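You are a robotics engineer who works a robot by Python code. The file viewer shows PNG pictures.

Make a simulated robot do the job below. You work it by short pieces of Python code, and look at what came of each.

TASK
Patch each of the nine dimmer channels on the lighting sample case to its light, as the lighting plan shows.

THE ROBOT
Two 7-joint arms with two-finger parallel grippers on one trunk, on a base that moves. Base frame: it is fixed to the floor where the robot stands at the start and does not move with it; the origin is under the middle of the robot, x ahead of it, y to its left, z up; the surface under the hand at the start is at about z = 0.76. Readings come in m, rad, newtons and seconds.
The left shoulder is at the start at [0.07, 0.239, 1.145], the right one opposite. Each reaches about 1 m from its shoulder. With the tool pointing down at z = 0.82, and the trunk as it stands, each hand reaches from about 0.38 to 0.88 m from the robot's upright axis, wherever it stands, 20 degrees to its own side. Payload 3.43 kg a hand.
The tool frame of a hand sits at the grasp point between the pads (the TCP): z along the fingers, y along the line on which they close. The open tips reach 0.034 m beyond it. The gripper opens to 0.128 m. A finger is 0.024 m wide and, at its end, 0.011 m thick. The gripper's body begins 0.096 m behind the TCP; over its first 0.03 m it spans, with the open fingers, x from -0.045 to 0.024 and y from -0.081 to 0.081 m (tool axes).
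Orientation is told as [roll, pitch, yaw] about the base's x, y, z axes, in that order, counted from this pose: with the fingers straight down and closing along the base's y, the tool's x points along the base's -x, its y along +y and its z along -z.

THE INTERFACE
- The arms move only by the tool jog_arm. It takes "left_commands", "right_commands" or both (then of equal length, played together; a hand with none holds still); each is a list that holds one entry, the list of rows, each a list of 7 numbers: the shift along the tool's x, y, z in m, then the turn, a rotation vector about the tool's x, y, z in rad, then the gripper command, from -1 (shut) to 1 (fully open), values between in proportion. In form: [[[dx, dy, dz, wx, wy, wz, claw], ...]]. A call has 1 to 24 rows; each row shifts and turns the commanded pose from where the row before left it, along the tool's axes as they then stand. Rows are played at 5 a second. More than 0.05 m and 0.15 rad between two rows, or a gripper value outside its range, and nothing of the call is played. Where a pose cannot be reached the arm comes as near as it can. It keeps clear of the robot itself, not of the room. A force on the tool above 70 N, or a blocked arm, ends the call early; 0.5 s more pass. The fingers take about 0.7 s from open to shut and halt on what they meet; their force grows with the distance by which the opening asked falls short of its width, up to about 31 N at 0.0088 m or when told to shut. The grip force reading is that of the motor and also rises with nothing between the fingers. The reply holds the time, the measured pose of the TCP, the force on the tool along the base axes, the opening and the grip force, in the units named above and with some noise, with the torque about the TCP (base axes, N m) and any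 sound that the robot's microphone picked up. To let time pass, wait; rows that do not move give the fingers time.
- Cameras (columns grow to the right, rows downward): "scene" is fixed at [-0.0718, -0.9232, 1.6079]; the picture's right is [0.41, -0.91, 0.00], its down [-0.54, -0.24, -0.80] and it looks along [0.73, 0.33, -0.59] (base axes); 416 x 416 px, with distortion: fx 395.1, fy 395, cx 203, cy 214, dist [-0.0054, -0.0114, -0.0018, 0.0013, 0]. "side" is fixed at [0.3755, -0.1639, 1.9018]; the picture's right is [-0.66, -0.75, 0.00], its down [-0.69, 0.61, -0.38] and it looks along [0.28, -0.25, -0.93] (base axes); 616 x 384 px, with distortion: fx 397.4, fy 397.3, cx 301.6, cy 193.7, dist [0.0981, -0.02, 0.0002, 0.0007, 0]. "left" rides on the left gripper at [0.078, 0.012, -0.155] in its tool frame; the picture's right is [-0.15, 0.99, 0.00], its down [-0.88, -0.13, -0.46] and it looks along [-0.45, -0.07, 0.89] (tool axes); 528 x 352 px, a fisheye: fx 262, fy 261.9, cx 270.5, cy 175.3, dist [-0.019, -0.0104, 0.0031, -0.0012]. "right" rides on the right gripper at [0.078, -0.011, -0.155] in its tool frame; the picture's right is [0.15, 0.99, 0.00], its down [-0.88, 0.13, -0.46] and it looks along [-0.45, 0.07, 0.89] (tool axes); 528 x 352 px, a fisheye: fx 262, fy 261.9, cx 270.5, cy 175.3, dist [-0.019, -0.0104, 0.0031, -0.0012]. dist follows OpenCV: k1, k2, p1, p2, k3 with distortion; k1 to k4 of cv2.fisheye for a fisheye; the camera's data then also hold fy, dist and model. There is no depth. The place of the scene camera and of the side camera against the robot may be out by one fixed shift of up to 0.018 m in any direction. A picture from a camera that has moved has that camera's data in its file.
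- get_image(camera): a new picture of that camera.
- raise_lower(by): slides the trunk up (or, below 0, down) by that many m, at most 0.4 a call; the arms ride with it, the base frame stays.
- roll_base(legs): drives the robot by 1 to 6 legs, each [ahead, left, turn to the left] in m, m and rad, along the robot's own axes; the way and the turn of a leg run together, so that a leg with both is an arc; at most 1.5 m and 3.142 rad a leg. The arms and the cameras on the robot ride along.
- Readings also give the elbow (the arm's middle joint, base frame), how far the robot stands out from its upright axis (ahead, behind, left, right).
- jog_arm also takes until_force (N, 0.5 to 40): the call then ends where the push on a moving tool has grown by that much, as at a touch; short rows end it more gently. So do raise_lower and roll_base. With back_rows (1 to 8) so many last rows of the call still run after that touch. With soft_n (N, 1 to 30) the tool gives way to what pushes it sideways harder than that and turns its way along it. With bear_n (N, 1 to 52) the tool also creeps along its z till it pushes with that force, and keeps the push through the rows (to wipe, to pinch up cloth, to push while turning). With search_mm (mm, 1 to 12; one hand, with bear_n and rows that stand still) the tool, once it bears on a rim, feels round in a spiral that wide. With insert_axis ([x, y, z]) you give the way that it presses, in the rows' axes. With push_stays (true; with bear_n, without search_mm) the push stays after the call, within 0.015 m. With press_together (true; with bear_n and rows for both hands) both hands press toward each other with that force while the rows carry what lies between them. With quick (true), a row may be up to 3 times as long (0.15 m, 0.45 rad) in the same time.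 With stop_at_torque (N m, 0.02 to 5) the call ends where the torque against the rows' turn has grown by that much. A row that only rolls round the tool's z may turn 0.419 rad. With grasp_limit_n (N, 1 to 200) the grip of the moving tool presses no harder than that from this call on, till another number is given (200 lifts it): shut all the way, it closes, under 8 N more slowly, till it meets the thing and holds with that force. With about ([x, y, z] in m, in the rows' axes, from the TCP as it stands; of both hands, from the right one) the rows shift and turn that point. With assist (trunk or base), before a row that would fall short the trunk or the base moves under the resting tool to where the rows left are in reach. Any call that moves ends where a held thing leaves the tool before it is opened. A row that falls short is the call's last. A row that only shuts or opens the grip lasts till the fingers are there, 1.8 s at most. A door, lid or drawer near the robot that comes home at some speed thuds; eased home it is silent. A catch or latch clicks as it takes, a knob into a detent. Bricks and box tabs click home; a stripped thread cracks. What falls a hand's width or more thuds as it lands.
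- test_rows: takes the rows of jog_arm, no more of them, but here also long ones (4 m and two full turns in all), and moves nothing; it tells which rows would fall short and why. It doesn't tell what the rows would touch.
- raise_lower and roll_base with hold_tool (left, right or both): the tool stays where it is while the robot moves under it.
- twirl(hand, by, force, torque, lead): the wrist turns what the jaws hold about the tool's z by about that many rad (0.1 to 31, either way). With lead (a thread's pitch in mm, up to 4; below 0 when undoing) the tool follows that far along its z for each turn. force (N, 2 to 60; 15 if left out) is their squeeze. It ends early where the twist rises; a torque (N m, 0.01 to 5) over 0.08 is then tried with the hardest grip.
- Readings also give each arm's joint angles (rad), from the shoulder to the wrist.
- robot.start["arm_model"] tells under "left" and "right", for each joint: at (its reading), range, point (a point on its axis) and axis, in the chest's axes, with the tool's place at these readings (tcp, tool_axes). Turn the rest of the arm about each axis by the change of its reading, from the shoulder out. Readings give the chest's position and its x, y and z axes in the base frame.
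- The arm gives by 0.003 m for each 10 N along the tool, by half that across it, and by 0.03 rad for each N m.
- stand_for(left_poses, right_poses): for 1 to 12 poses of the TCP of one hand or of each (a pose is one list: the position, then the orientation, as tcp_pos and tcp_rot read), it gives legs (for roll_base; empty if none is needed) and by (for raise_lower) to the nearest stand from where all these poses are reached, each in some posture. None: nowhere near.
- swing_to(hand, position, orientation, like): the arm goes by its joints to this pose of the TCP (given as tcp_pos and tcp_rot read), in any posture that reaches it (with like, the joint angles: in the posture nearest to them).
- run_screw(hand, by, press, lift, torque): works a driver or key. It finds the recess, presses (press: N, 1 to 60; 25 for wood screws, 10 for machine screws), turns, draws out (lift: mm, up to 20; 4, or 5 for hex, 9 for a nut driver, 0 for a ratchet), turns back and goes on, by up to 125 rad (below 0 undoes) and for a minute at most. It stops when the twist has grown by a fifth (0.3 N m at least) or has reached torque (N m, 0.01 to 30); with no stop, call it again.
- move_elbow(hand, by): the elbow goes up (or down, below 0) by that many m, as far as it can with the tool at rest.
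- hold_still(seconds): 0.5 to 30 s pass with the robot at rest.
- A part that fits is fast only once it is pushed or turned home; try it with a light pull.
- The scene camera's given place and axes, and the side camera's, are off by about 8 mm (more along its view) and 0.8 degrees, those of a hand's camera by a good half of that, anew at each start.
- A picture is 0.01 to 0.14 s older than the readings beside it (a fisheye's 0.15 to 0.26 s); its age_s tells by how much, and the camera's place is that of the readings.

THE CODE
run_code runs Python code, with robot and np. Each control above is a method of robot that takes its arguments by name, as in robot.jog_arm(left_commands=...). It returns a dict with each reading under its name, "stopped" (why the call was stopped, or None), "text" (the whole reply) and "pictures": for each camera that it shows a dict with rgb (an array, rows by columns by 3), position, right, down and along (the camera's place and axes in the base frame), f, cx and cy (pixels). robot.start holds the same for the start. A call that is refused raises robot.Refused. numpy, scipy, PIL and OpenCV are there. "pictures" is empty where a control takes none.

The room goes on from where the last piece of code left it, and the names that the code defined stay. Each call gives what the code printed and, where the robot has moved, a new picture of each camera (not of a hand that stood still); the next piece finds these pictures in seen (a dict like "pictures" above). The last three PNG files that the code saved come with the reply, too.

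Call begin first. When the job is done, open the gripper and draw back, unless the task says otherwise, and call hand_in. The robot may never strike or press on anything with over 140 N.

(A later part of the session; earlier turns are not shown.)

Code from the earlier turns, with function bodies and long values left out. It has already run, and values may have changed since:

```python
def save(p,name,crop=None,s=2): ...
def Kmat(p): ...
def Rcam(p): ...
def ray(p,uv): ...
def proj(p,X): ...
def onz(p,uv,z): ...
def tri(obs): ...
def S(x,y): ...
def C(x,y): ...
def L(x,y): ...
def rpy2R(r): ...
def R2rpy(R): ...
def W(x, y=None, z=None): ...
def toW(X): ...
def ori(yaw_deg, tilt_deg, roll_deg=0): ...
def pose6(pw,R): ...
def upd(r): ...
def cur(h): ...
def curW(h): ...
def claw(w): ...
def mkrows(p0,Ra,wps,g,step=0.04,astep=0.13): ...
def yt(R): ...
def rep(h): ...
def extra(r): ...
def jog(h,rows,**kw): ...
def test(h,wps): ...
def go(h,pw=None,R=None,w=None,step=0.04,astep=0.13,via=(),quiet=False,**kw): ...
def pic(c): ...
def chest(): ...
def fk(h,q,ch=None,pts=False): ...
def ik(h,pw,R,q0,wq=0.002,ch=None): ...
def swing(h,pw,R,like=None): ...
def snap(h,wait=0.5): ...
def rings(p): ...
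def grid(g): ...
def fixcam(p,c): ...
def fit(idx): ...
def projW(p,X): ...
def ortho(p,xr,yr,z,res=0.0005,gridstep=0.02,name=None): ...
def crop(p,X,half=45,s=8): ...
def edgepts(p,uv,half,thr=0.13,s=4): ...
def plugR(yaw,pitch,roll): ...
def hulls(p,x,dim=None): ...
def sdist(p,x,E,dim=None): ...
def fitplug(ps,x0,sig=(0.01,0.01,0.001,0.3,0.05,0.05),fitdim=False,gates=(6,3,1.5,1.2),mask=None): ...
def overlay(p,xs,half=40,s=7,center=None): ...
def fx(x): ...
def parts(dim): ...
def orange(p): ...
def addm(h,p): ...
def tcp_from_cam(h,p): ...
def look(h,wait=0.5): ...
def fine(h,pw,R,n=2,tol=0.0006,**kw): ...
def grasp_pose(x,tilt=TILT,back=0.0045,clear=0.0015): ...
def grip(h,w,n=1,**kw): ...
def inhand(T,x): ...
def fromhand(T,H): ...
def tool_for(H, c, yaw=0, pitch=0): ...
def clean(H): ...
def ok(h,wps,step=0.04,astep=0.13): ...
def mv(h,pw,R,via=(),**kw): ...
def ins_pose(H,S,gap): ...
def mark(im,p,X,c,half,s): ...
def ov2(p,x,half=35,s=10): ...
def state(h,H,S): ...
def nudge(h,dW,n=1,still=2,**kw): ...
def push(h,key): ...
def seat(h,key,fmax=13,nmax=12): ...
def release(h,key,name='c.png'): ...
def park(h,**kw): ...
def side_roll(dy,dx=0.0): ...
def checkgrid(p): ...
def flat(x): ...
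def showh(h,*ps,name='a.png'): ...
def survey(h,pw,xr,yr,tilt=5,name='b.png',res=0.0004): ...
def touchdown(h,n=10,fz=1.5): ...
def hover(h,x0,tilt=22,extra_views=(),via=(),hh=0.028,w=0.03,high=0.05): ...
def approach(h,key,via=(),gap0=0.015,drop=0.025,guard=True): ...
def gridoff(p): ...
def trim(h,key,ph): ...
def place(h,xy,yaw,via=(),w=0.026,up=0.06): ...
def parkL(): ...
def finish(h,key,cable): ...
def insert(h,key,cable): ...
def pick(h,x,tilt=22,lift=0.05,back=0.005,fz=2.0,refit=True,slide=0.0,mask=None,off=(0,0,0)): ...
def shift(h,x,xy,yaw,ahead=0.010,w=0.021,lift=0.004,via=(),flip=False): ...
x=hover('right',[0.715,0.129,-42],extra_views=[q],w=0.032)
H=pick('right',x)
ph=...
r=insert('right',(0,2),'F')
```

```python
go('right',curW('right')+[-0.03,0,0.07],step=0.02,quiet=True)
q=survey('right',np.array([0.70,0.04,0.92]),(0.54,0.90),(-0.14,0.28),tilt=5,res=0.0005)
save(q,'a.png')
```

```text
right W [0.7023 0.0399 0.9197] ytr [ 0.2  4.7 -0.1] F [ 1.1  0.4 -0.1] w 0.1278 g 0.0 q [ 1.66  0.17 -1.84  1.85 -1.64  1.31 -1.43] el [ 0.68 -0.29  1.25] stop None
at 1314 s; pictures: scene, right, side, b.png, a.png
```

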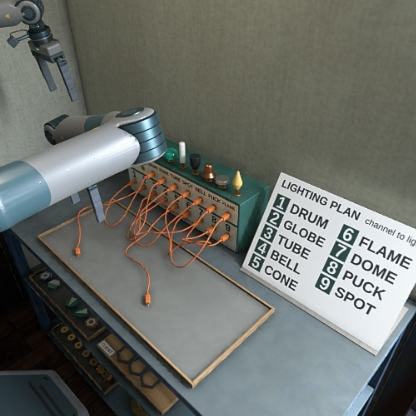

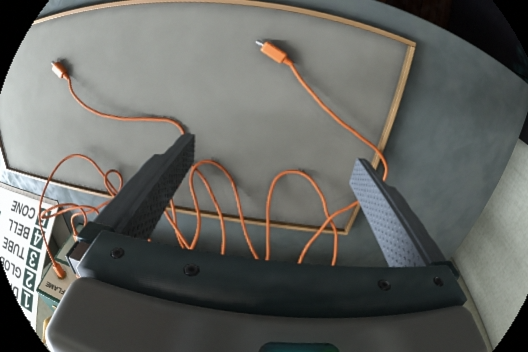

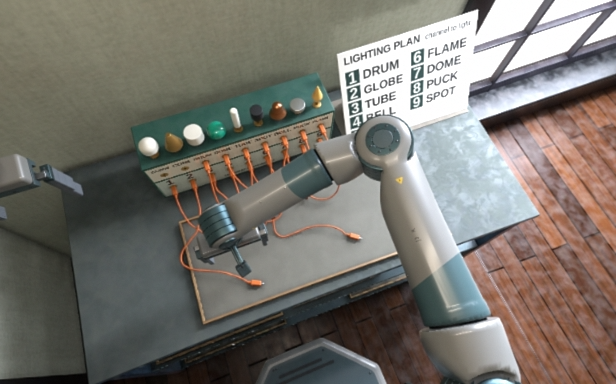

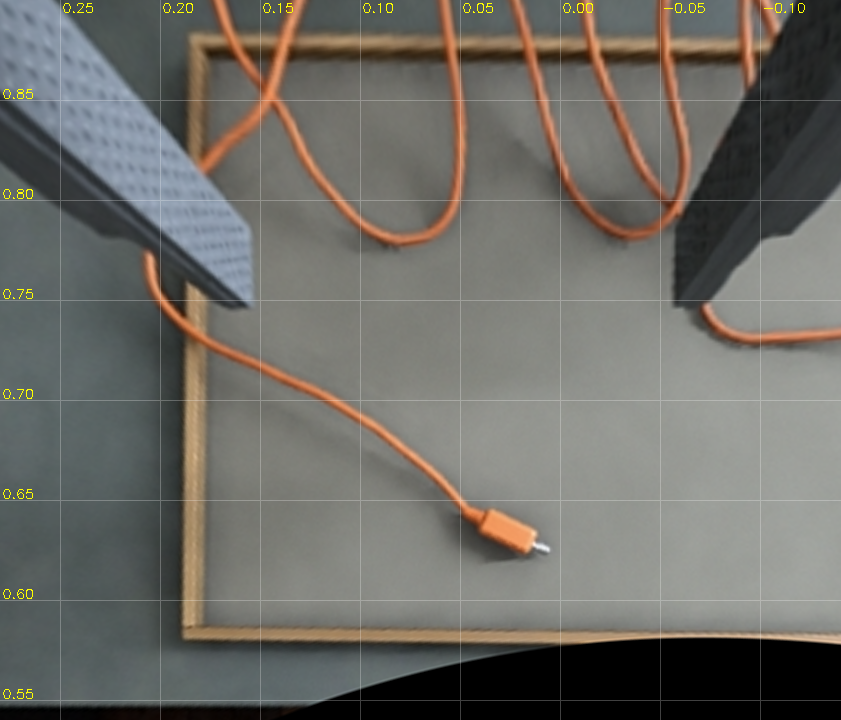

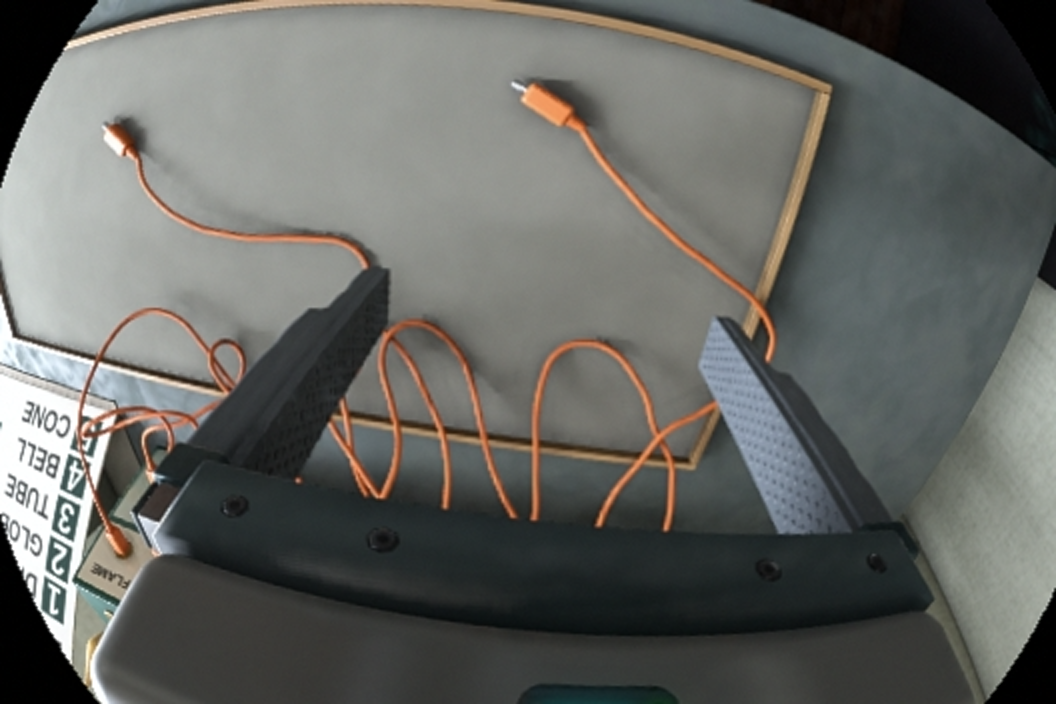

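```python
x=hover('right',[0.634,0.026,-116],extra_views=[q],w=0.03,via=[(np.array([0.66,0.04,0.91]),ori(-60,10))])
```

```text
right W [0.6396 0.0411 0.8316] ytr [-116.    21.9    0. ] F [-0.4  0.4 -0.3] w 0.0301 g 0.0 q [ 1.51 -0.04 -1.94  1.61 -1.45  1.52  0.54] el [ 0.68 -0.2   1.18] stop None
rear view [0.6341 0.0273 0.772 ] ypr [-116.9   -0.    -0. ] 0.31 [131]
all views [0.6342 0.0268 0.7718] ypr [-116.2   -2.3   -5.8] 0.4 [127, 138]
at 1319 s; pictures: scene, right, side, a.png
```

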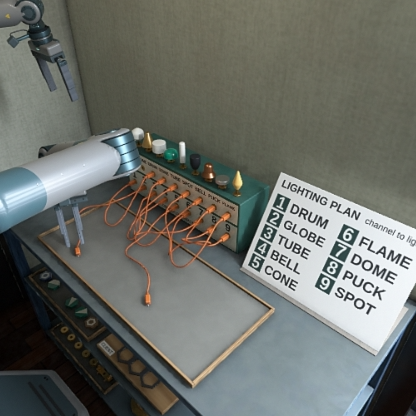

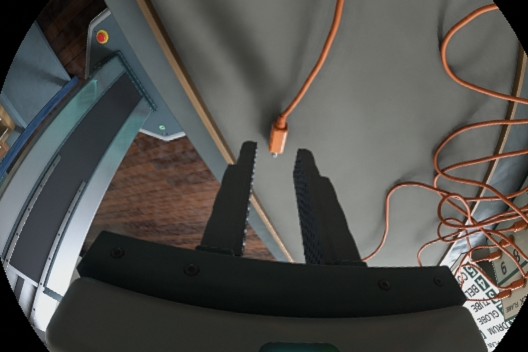

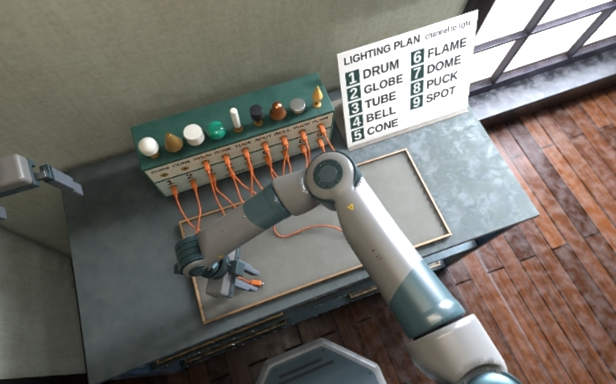

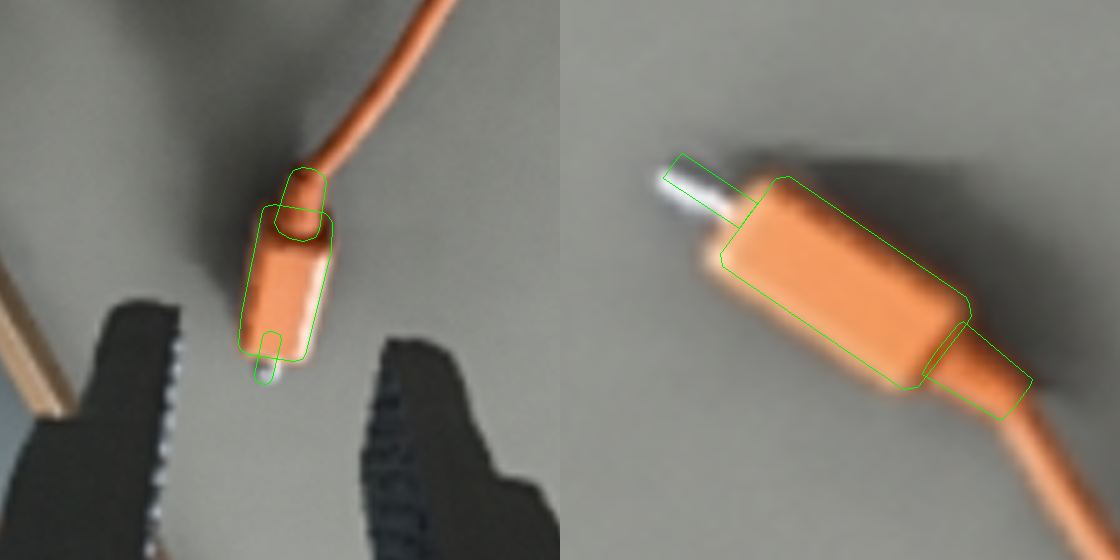

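```python
H=pick('right',x)
pw,R=tool_for(H,[0.82,0.11,0.945],-42)
mv('right',pw,R,via=[tool_for(H,[0.66,0.03,0.89],-110),tool_for(H,[0.73,0.06,0.93],-82)],step=0.02,astep=0.1,until_force=4.5,quiet=True)
ph=look('right'); rep('right'); save(ph,'a.png')
```

```text
right W [0.6422 0.042  0.8032] ytr [-116.9   22.1   -0. ] F [-0.8 -0.1  2.1] w 0.03 g 0.1 q [ 1.48 -0.05 -1.96  1.57 -1.47  1.51  0.53] el [ 0.68 -0.19  1.15] stop None
  steps 4 z over nominal mm 1.2
  low view [0.6347 0.0286 0.7732] ypr [-116.7   -0.    -0. ] 0.39 [131]
  in hand [-0.003  -0.0006  0.0336]
right W [0.6425 0.0408 0.8037] ytr [-116.9   22.    -0.5] F [0.8 0.5 3.3] w 0.012 g 30.5 q [ 1.48 -0.05 -1.96  1.57 -1.46  1.51  0.52] el [ 0.68 -0.2   1.16] stop None
right W [0.6409 0.041  0.8532] ytr [-116.4   21.7    0.1] F [0.5 0.2 0.5] w 0.0119 g 31.1 q [ 1.56 -0.03 -1.91  1.64 -1.41  1.56  0.55] el [ 0.68 -0.2   1.19] stop None
right W [0.8089 0.1192 0.9731] ytr [-42.2  22.2   0.1] F [-0.3  0.1 -0.4] w 0.0119 g 30.6 q [ 1.74 -0.16 -1.83  1.33 -1.66  1.57 -0.91] el [ 0.67 -0.15  1.26] stop None
at 1340 s; pictures: scene, right, side, b.png, a.png
```

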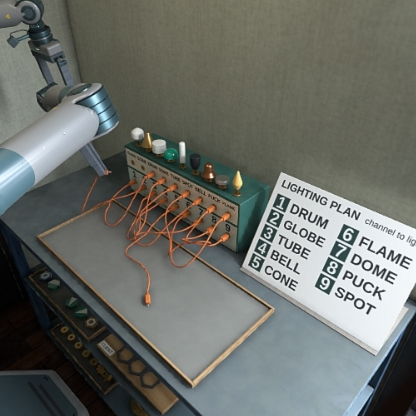

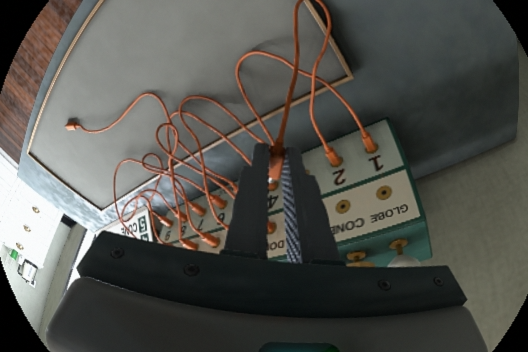

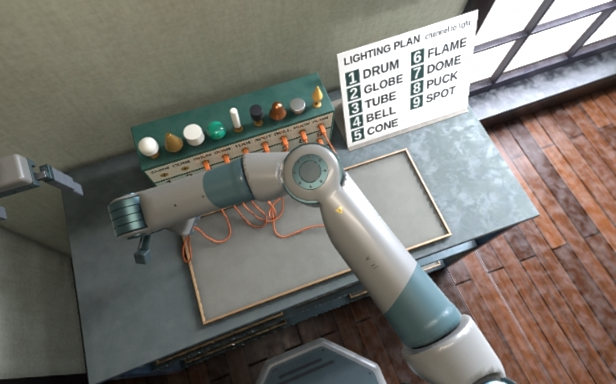

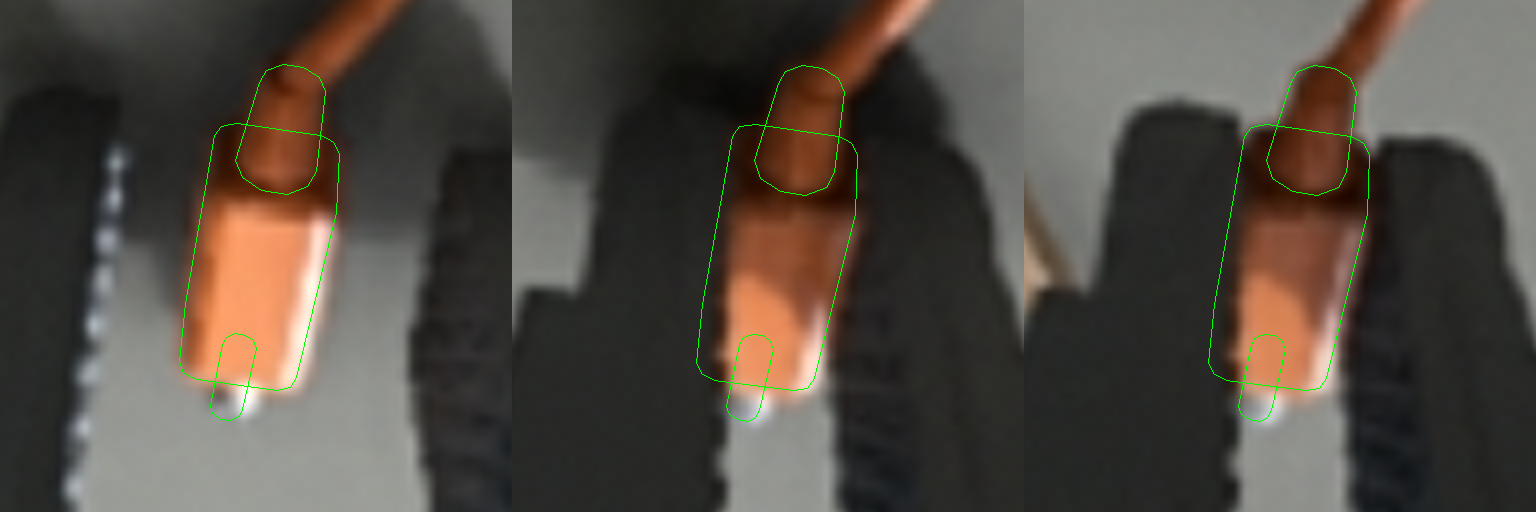

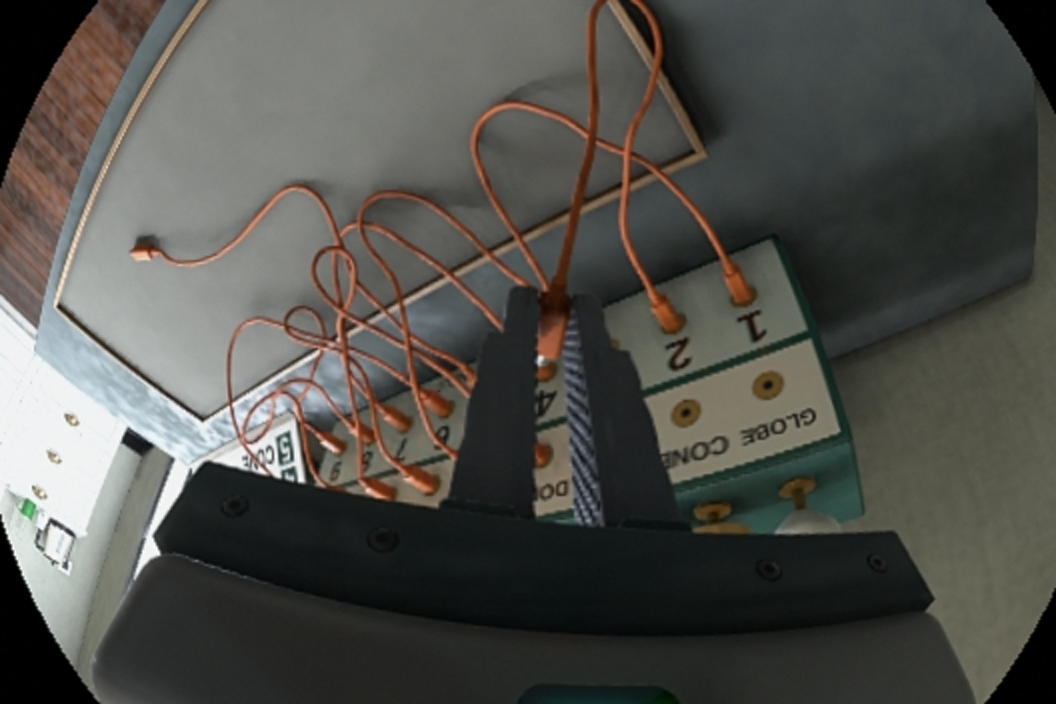

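```python
ph=approach('right',(1,1),via=[tool_for(H,[0.875,0.15,0.94],-14),tool_for(H,[0.91,0.167,0.93],0)]); showh('right',ph)
```

```text
right W [0.9326 0.1673 0.9242] ytr [ 0.1 21.8  0.2] F [-0.3 -0.3 -1. ] w 0.0119 g 30.8 q [ 1.59 -0.23 -1.83  0.89 -1.74  1.22 -1.94] el [ 0.66 -0.12  1.21] stop None
grid check n 1 dy,dz mm [-0.8 -1.2]
   tip-socket mm [-4.  -0.1 -0.6]
at 1349 s; pictures: scene, right, side, a.png
```

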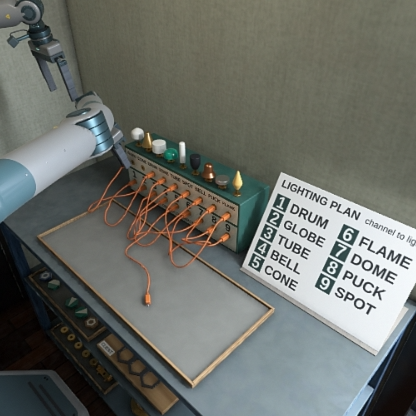

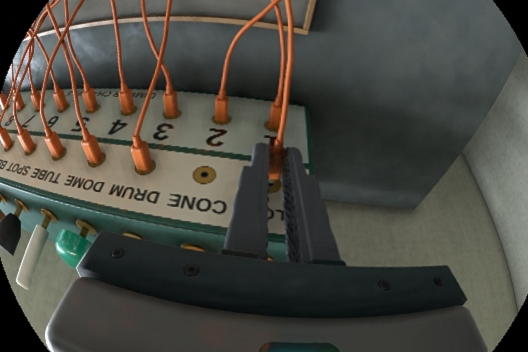

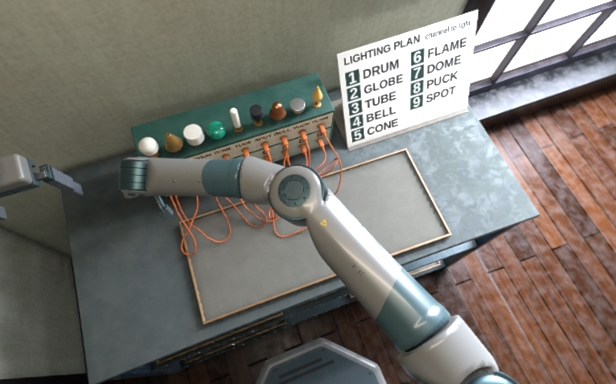

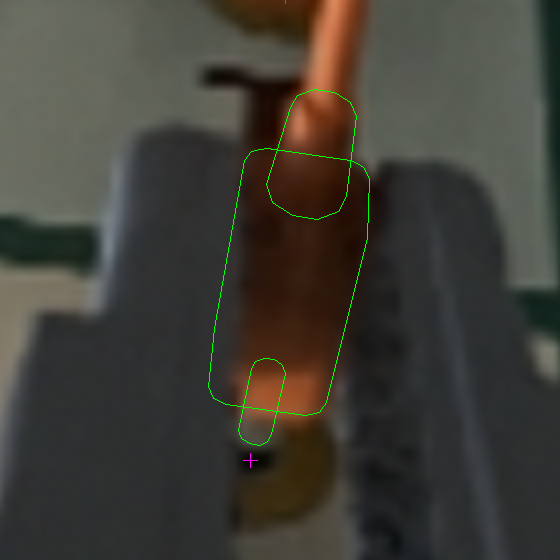

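```python
r=insert('right',(1,1),'F'); print(r)
```

```text
>> stopped in row 6 (right hand): the force on the tool changed by as much as was asked; the commanded pose now lies on the row's line, as far along as the tool got
   tip-socket mm [ 1.2 -0.8  0.1] F [-0.1 -3.4 -1.9] Tq [-0.14  0.08 -0.14] w 0.012
   tip-socket mm [ 1.2 -0.8  0.1] F [-0.2 -3.6 -1.5] Tq [-0.12  0.05 -0.14] w 0.012
   tip-socket mm [ 2.5  0.3 -0.8] F [-0.4 -0.   1. ] Tq [-0.02 -0.04 -0.04] w 0.012
   tip-socket mm [ 1.9 -1.1 -1.8] F [-2.6  1.2  0.6] Tq [ 0.04 -0.    0.03] w 0.012
   tip-socket mm [ 2.6  0.3 -0.4] F [-4.3  0.4  1.3] Tq [-0.02  0.12 -0.02] w 0.012
   tip-socket mm [3.2 0.3 0.2] F [-4.6  1.4 -0.7] Tq [0.01 0.17 0.07] w 0.012
   tip-socket mm [ 3.6 -0.2 -1. ] F [-7.3 -0.3 -0.8] Tq [-0.08  0.26 -0.01] w 0.0119
   tip-socket mm [ 5.1  0.6 -1.2] F [-9.5 -1.2 -0.7] Tq [-0.02  0.28 -0.04] w 0.0119
   tip-socket mm [ 7.6 -0.8 -0.9] F [-8.3 -0.5 -1.8] Tq [-0.    0.27 -0.03] w 0.0119
  >> heard: snap
   tip-socket mm [ 8.1 -0.3 -1. ] F [-8.3 -0.8  1.2] Tq [-0.01  0.2  -0.04] w 0.0119
   tip-socket mm [ 9.  -1.3  0.5] F [-11.5  -1.7  -0.3] Tq [-0.06  0.3  -0.05] w 0.0119
   tip-socket mm [ 9.  -1.3  0.4] F [-13.8  -3.6   0.7] Tq [-0.08  0.37 -0.06] w 0.0119
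  seated plug [ 1.  -0.6  0. ] [ -0.4   9.1 -14.1] 0.43
True
at 1369 s; pictures: scene, right, side, c.png
```

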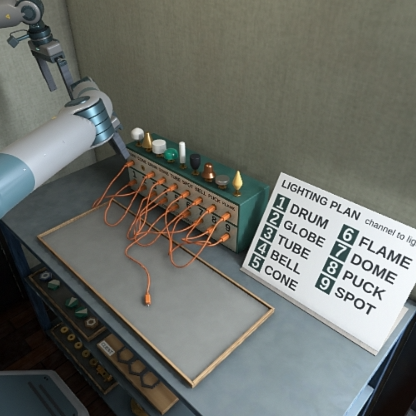

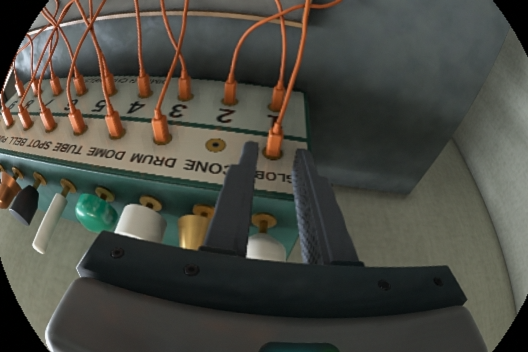

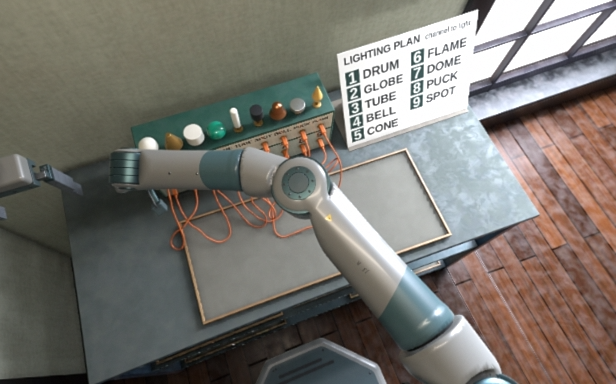

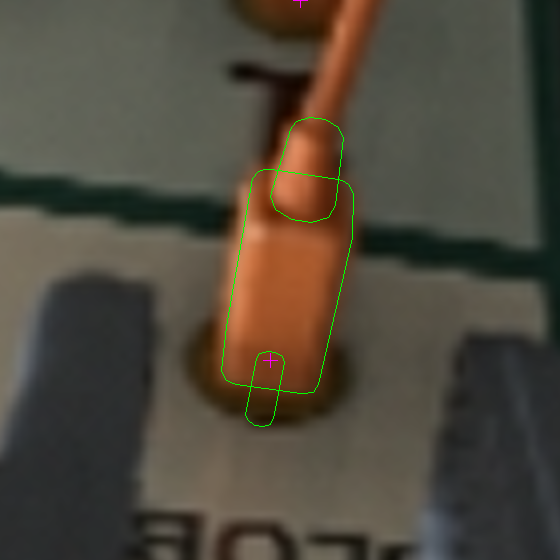

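```python
go('right',curW('right')+[-0.06,-0.02,0.05],step=0.02,quiet=True)
q=survey('right',np.array([0.76,-0.13,0.96]),(0.58,0.98),(-0.36,0.16),tilt=5,res=0.0005)
save(q,'a.png'); ps=pic('scene'); save(ps,'c.png',(80,130,260,320),5)
```

```text
right W [ 0.7608 -0.1329  0.9597] ytr [-0.   4.8  0. ] F [ 0.  -0.6 -0.1] w 0.1274 g 0.1 q [ 1.74  0.56 -1.81  1.93 -1.58  1.36 -1.77] el [ 0.63 -0.45  1.26] stop None
at 1374 s; pictures: scene, right, side, b.png, a.png, c.png
```

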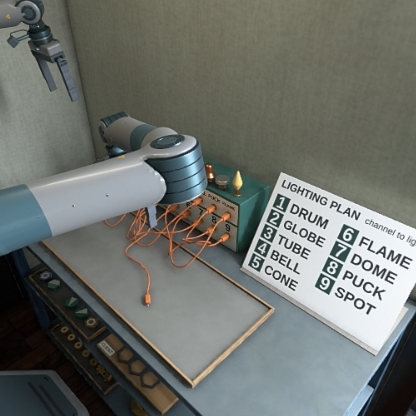

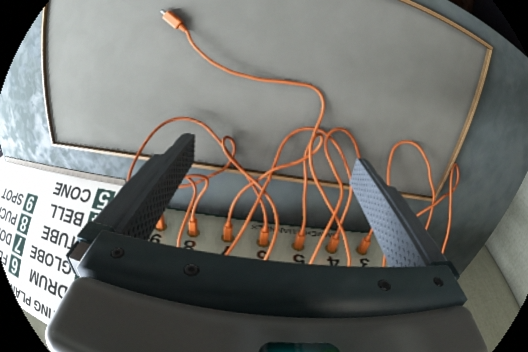

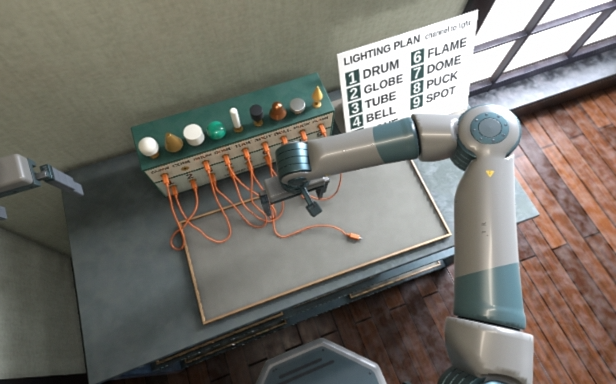

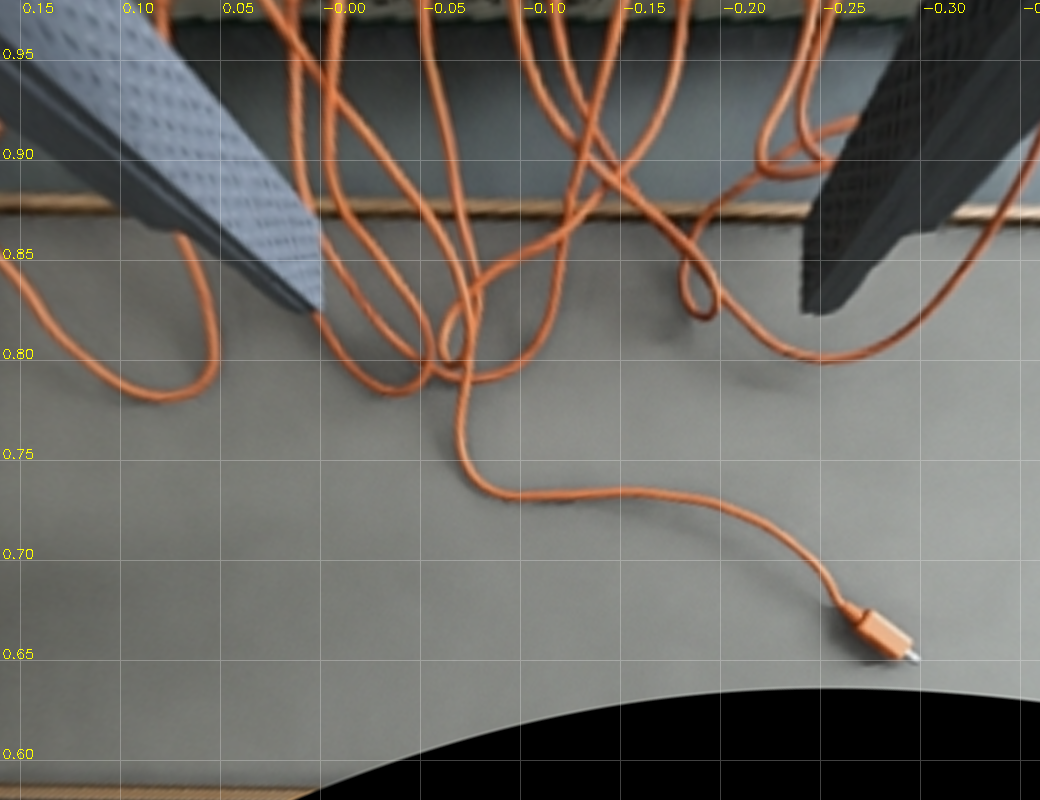

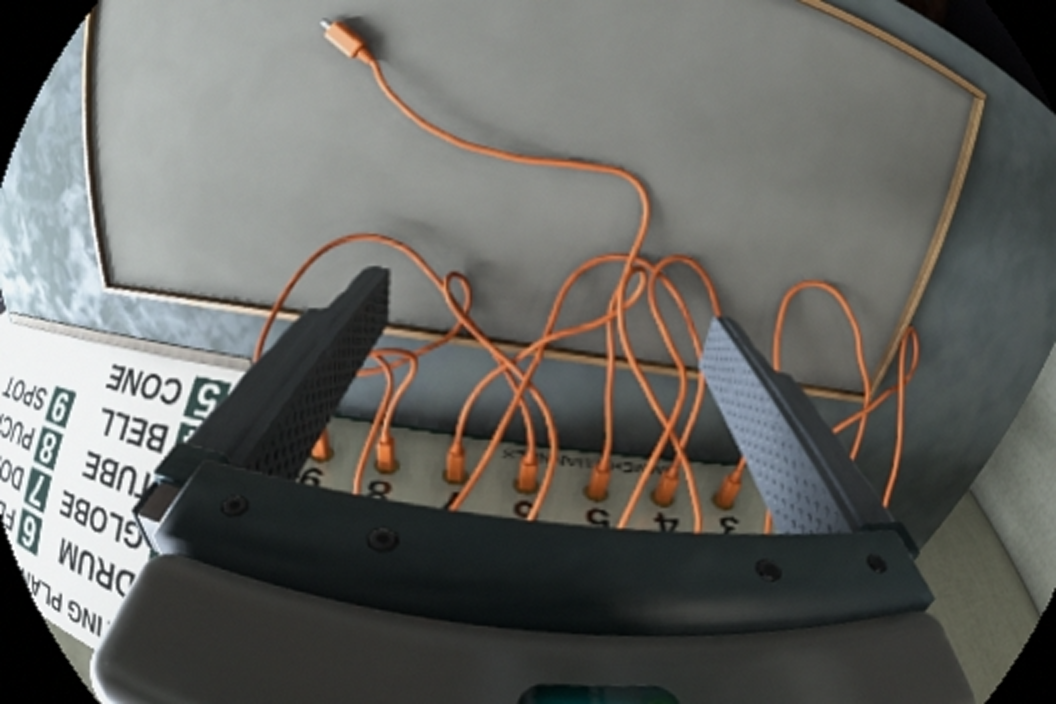

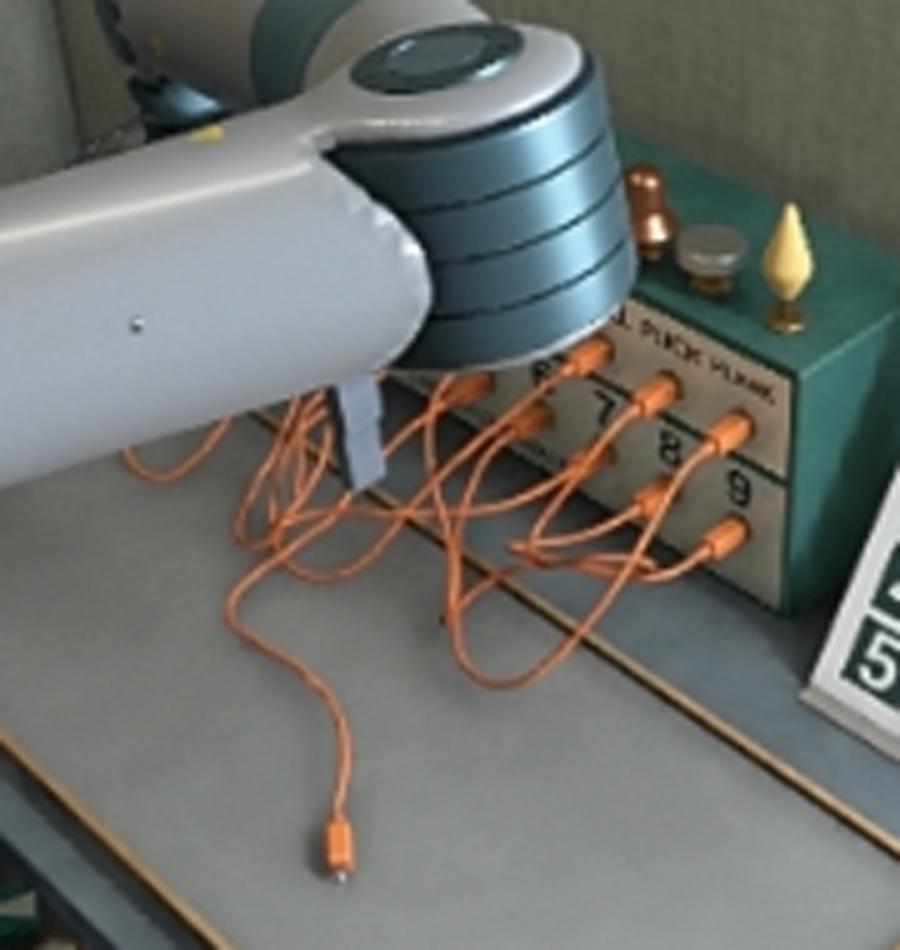

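```python
save(q,'c.png',(280,105,370,195),10)
x=hover('right',[0.662,-0.281,-127],extra_views=[q],w=0.03,via=[(np.array([0.70,-0.22,0.94]),ori(-65,10))])
```

```text
right W [ 0.6714 -0.2642  0.831 ] ytr [-127.    21.7   -0.2] F [-0.6  0.5  0.6] w 0.0306 g 0.1 q [ 1.57  0.66 -2.    1.94 -1.6   1.52  0.37] el [ 0.62 -0.49  1.19] stop None
rear view [ 0.6622 -0.2795  0.772 ] ypr [-128.4   -0.     0.1] 0.54 [166]
all views [ 0.6625 -0.2792  0.7723] ypr [-128.2   -1.9    8.5] 0.44 [163, 82]
at 1380 s; pictures: scene, right, side, c.png, a.png
```

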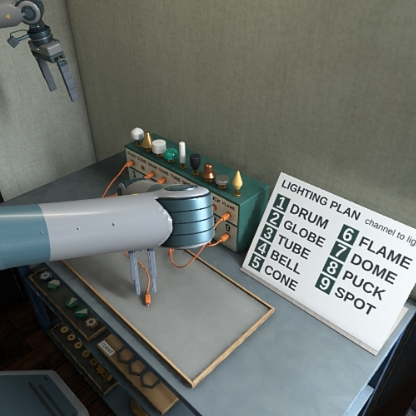

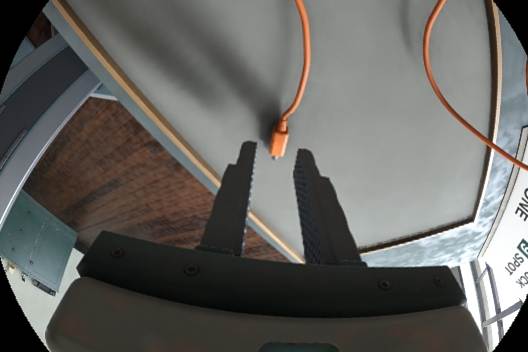

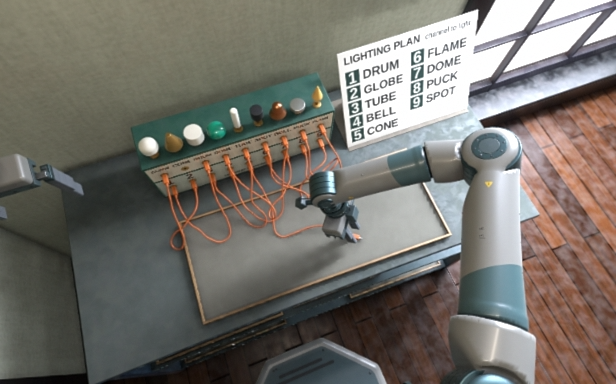

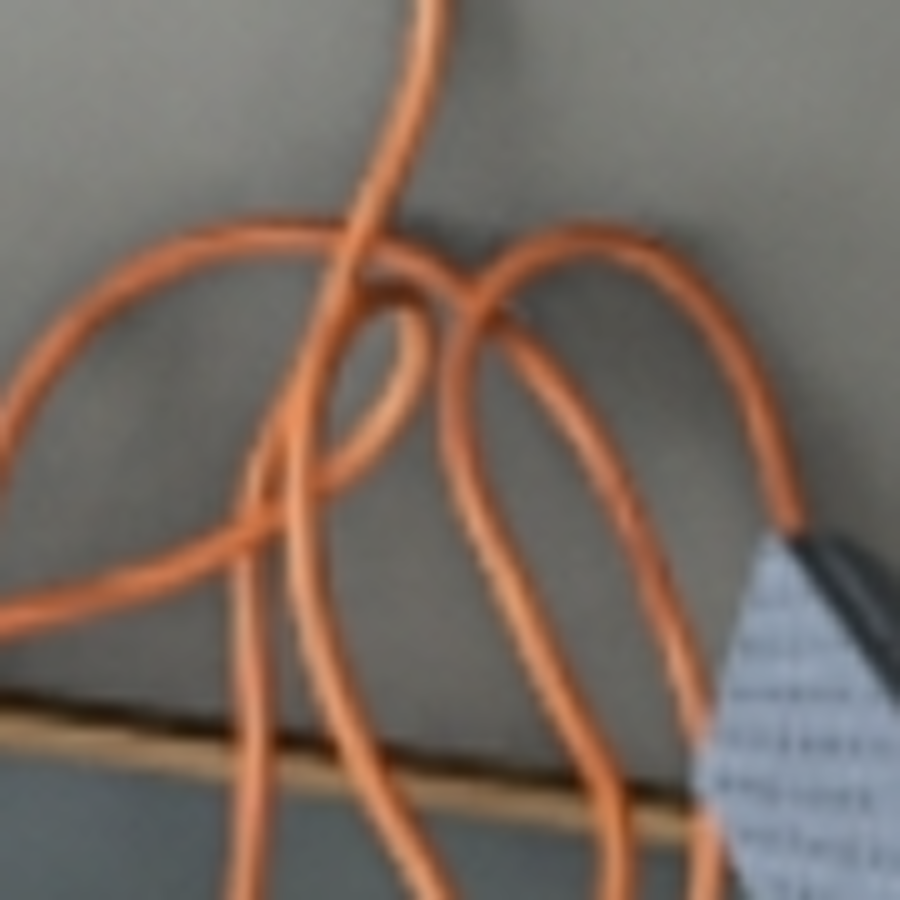

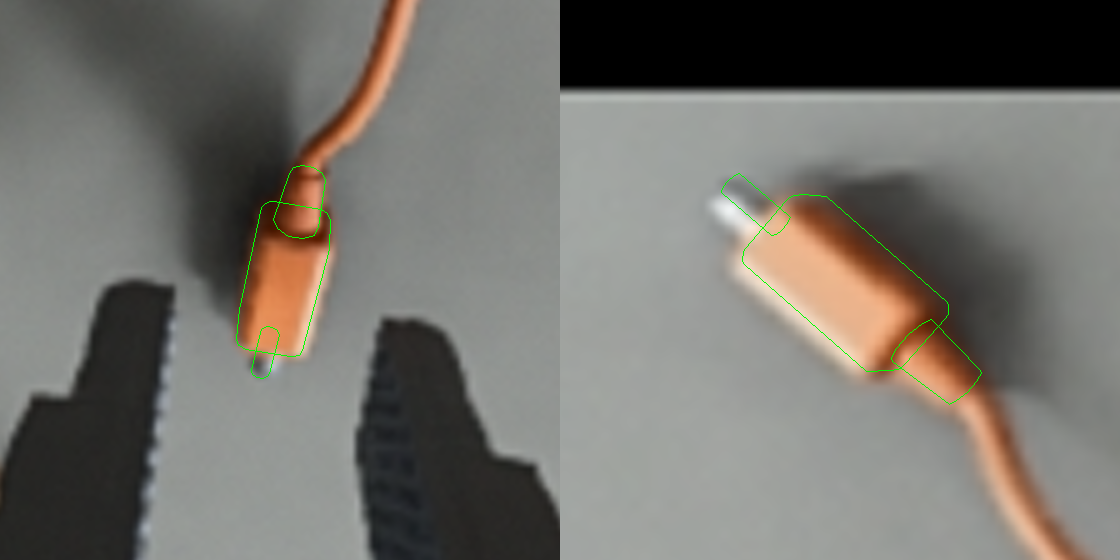

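```python
H=pick('right',x)
```

```text
right W [ 0.6736 -0.2667  0.8027] ytr [-127.9   22.2   -0.1] F [ 0.7 -0.5  2.7] w 0.0306 g 0.1 q [ 1.54  0.64 -2.04  1.9  -1.61  1.48  0.38] el [ 0.62 -0.48  1.17] stop None
  steps 5 z over nominal mm 0.7
  low view [ 0.6623 -0.2793  0.7726] ypr [-127.8   -0.     0. ] 0.52 [160]
  in hand [-0.0043 -0.001   0.0342]
right W [ 0.6739 -0.266   0.8028] ytr [-127.8   22.3    0. ] F [ 0.5 -0.4  2.8] w 0.0118 g 31.0 q [ 1.54  0.64 -2.04  1.9  -1.61  1.48  0.37] el [ 0.62 -0.48  1.17] stop None
right W [ 0.6736 -0.2661  0.8517] ytr [-127.9   22.2   -0. ] F [-1.2 -0.  -0.5] w 0.0118 g 31.0 q [ 1.6   0.66 -2.    1.95 -1.56  1.53  0.38] el [ 0.61 -0.49  1.21] stop None
at 1390 s; pictures: scene, right, side, b.png
```

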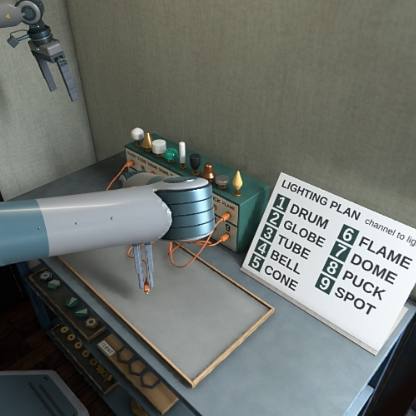

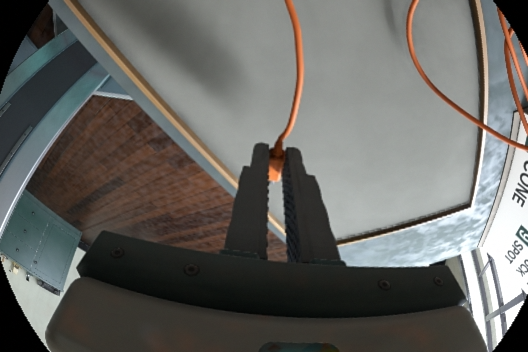

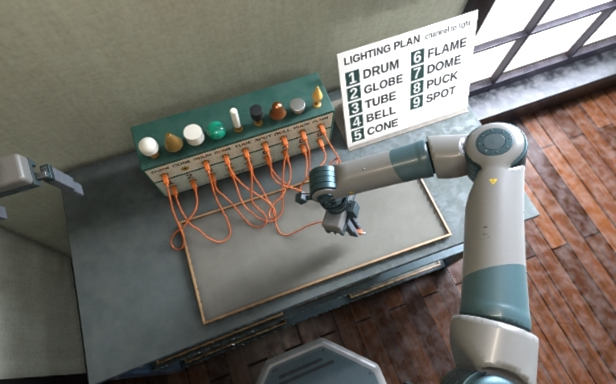

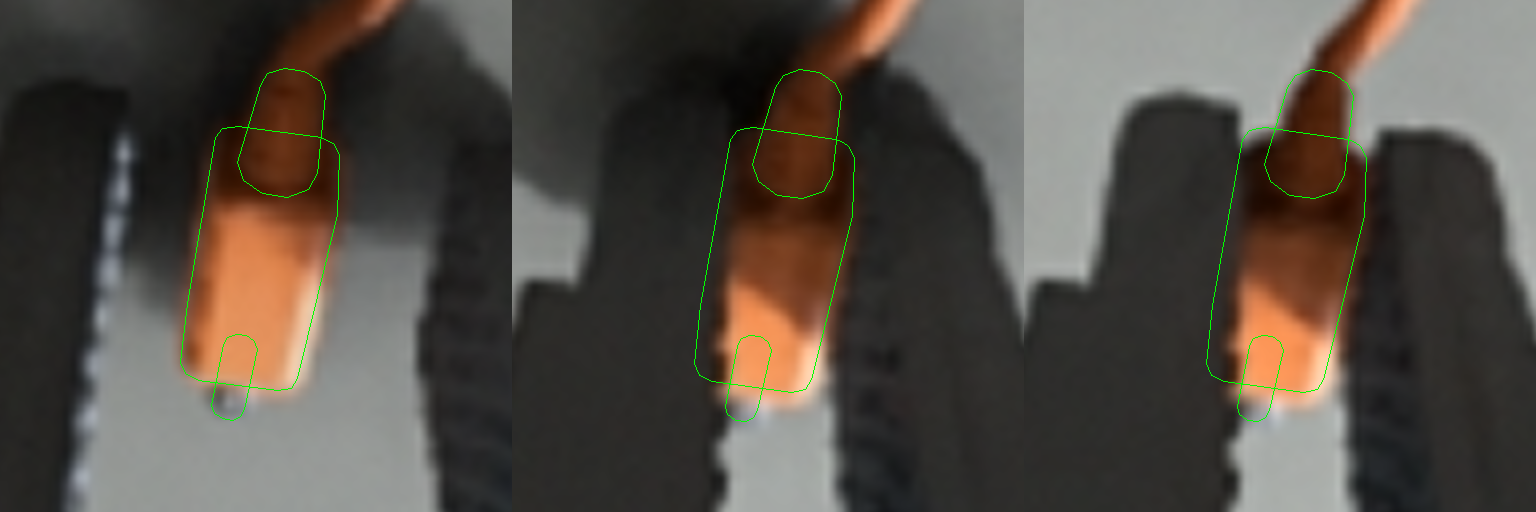

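```python
pw,R=tool_for(H,[0.76,0.02,0.97],-50)
mv('right',pw,R,via=[tool_for(H,[0.665,-0.24,0.87],-127),tool_for(H,[0.665,-0.16,0.93],-115),tool_for(H,[0.69,-0.06,0.965],-85)],step=0.02,astep=0.1,until_force=4.5,quiet=True)
ph=look('right'); rep('right'); save(ph,'a.png'); ps=pic('scene'); save(ps,'c.png',(80,130,260,320),5); showh('right',ph,name='b.png')
```

```text
right W [0.7476 0.0322 1.0021] ytr [-50.   22.4   0. ] F [0.3 0.3 0.1] w 0.0118 g 31.0 q [ 1.78  0.04 -1.78  1.72 -1.61  1.66 -0.6 ] el [ 0.68 -0.23  1.29] stop None
at 1407 s; pictures: scene, right, side, a.png, c.png, b.png
```

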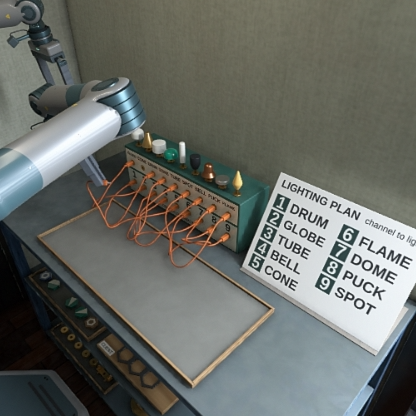

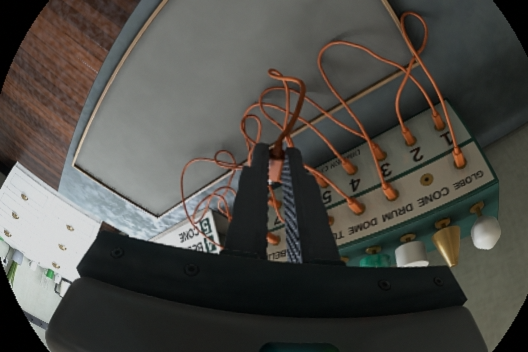

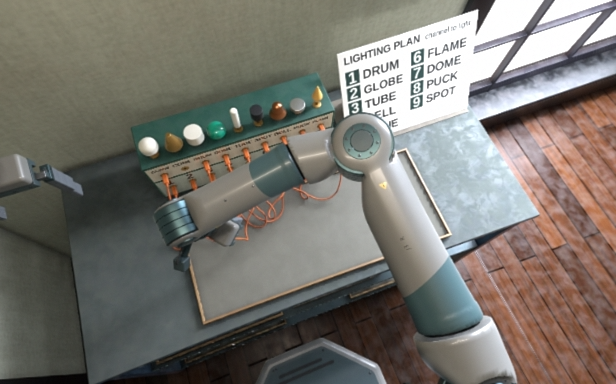

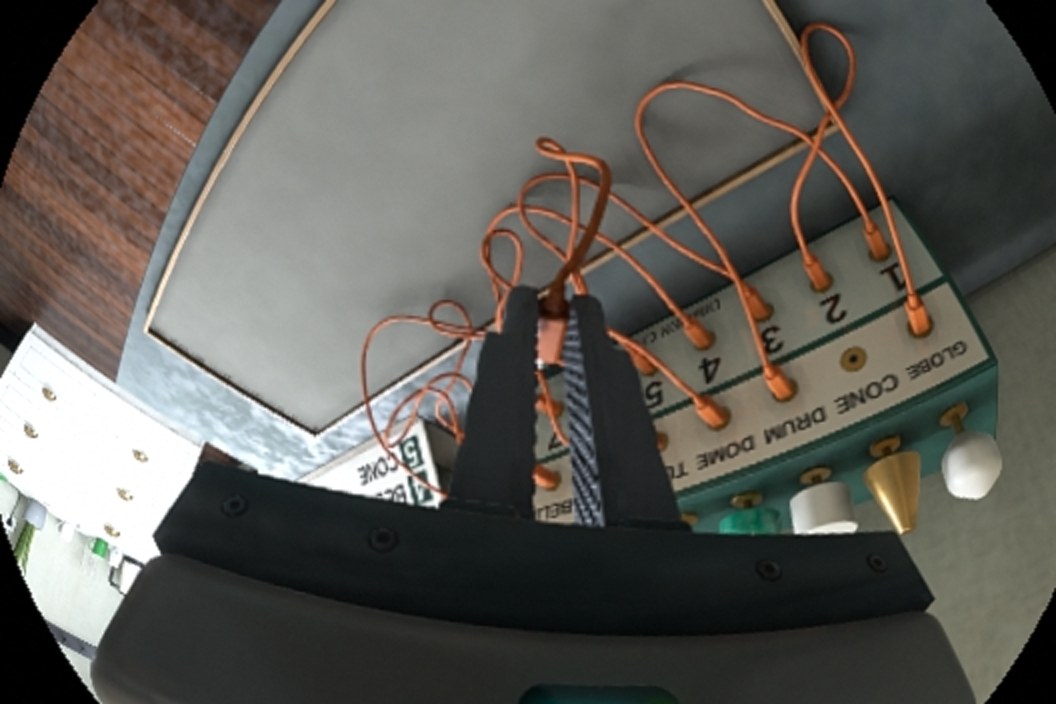

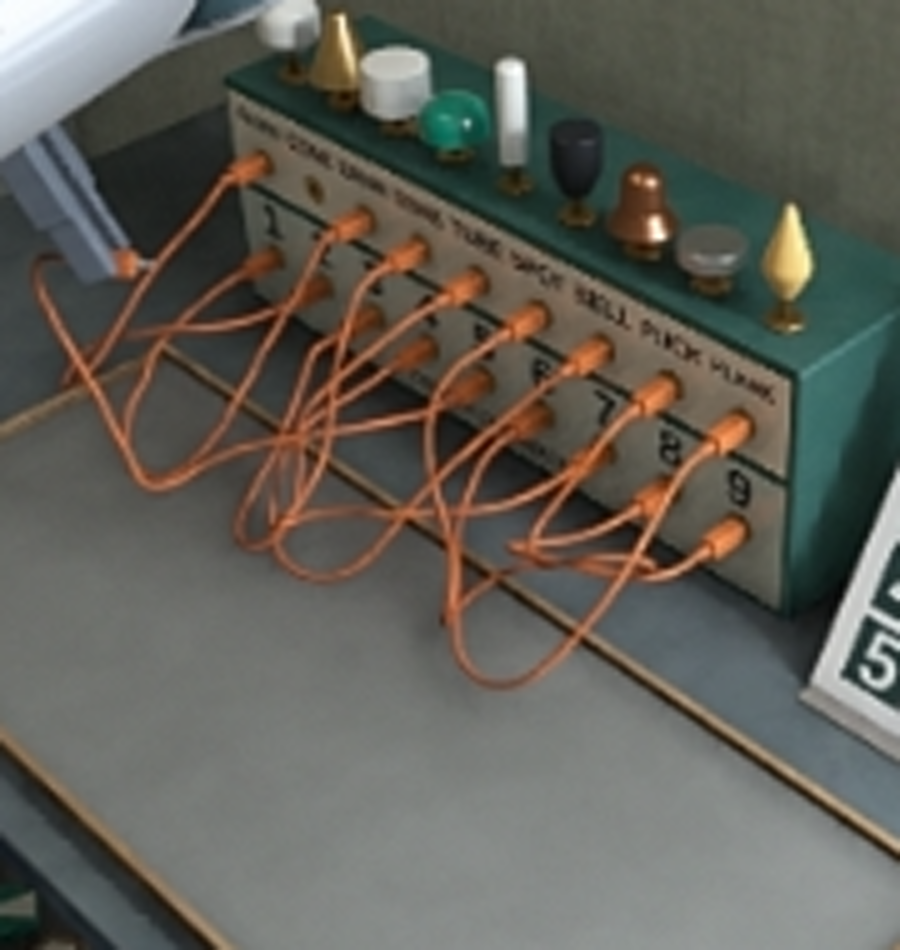

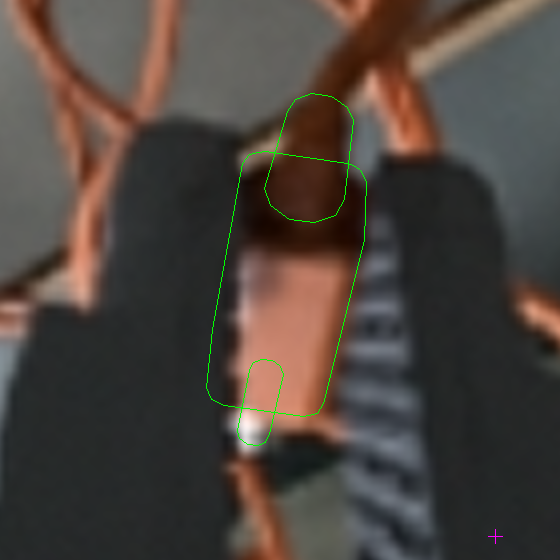

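```python
ph=approach('right',(1,2),via=[tool_for(H,[0.83,0.075,0.965],-22),tool_for(H,[0.885,0.105,0.945],-4),tool_for(H,[0.915,0.11,0.93],0)]); showh('right',ph)
```

```text
right W [0.9302 0.1086 0.9248] ytr [-0.1 22.3 -0.5] F [-0.1  0.3 -0.1] w 0.0118 g 30.8 q [ 1.6  -0.08 -1.83  1.11 -1.81  1.23 -1.86] el [ 0.68 -0.18  1.21] stop None
grid check n 0 dy,dz mm None
   tip-socket mm [-4.6 -2.4  0.2]
at 1419 s; pictures: scene, right, side, a.png
```

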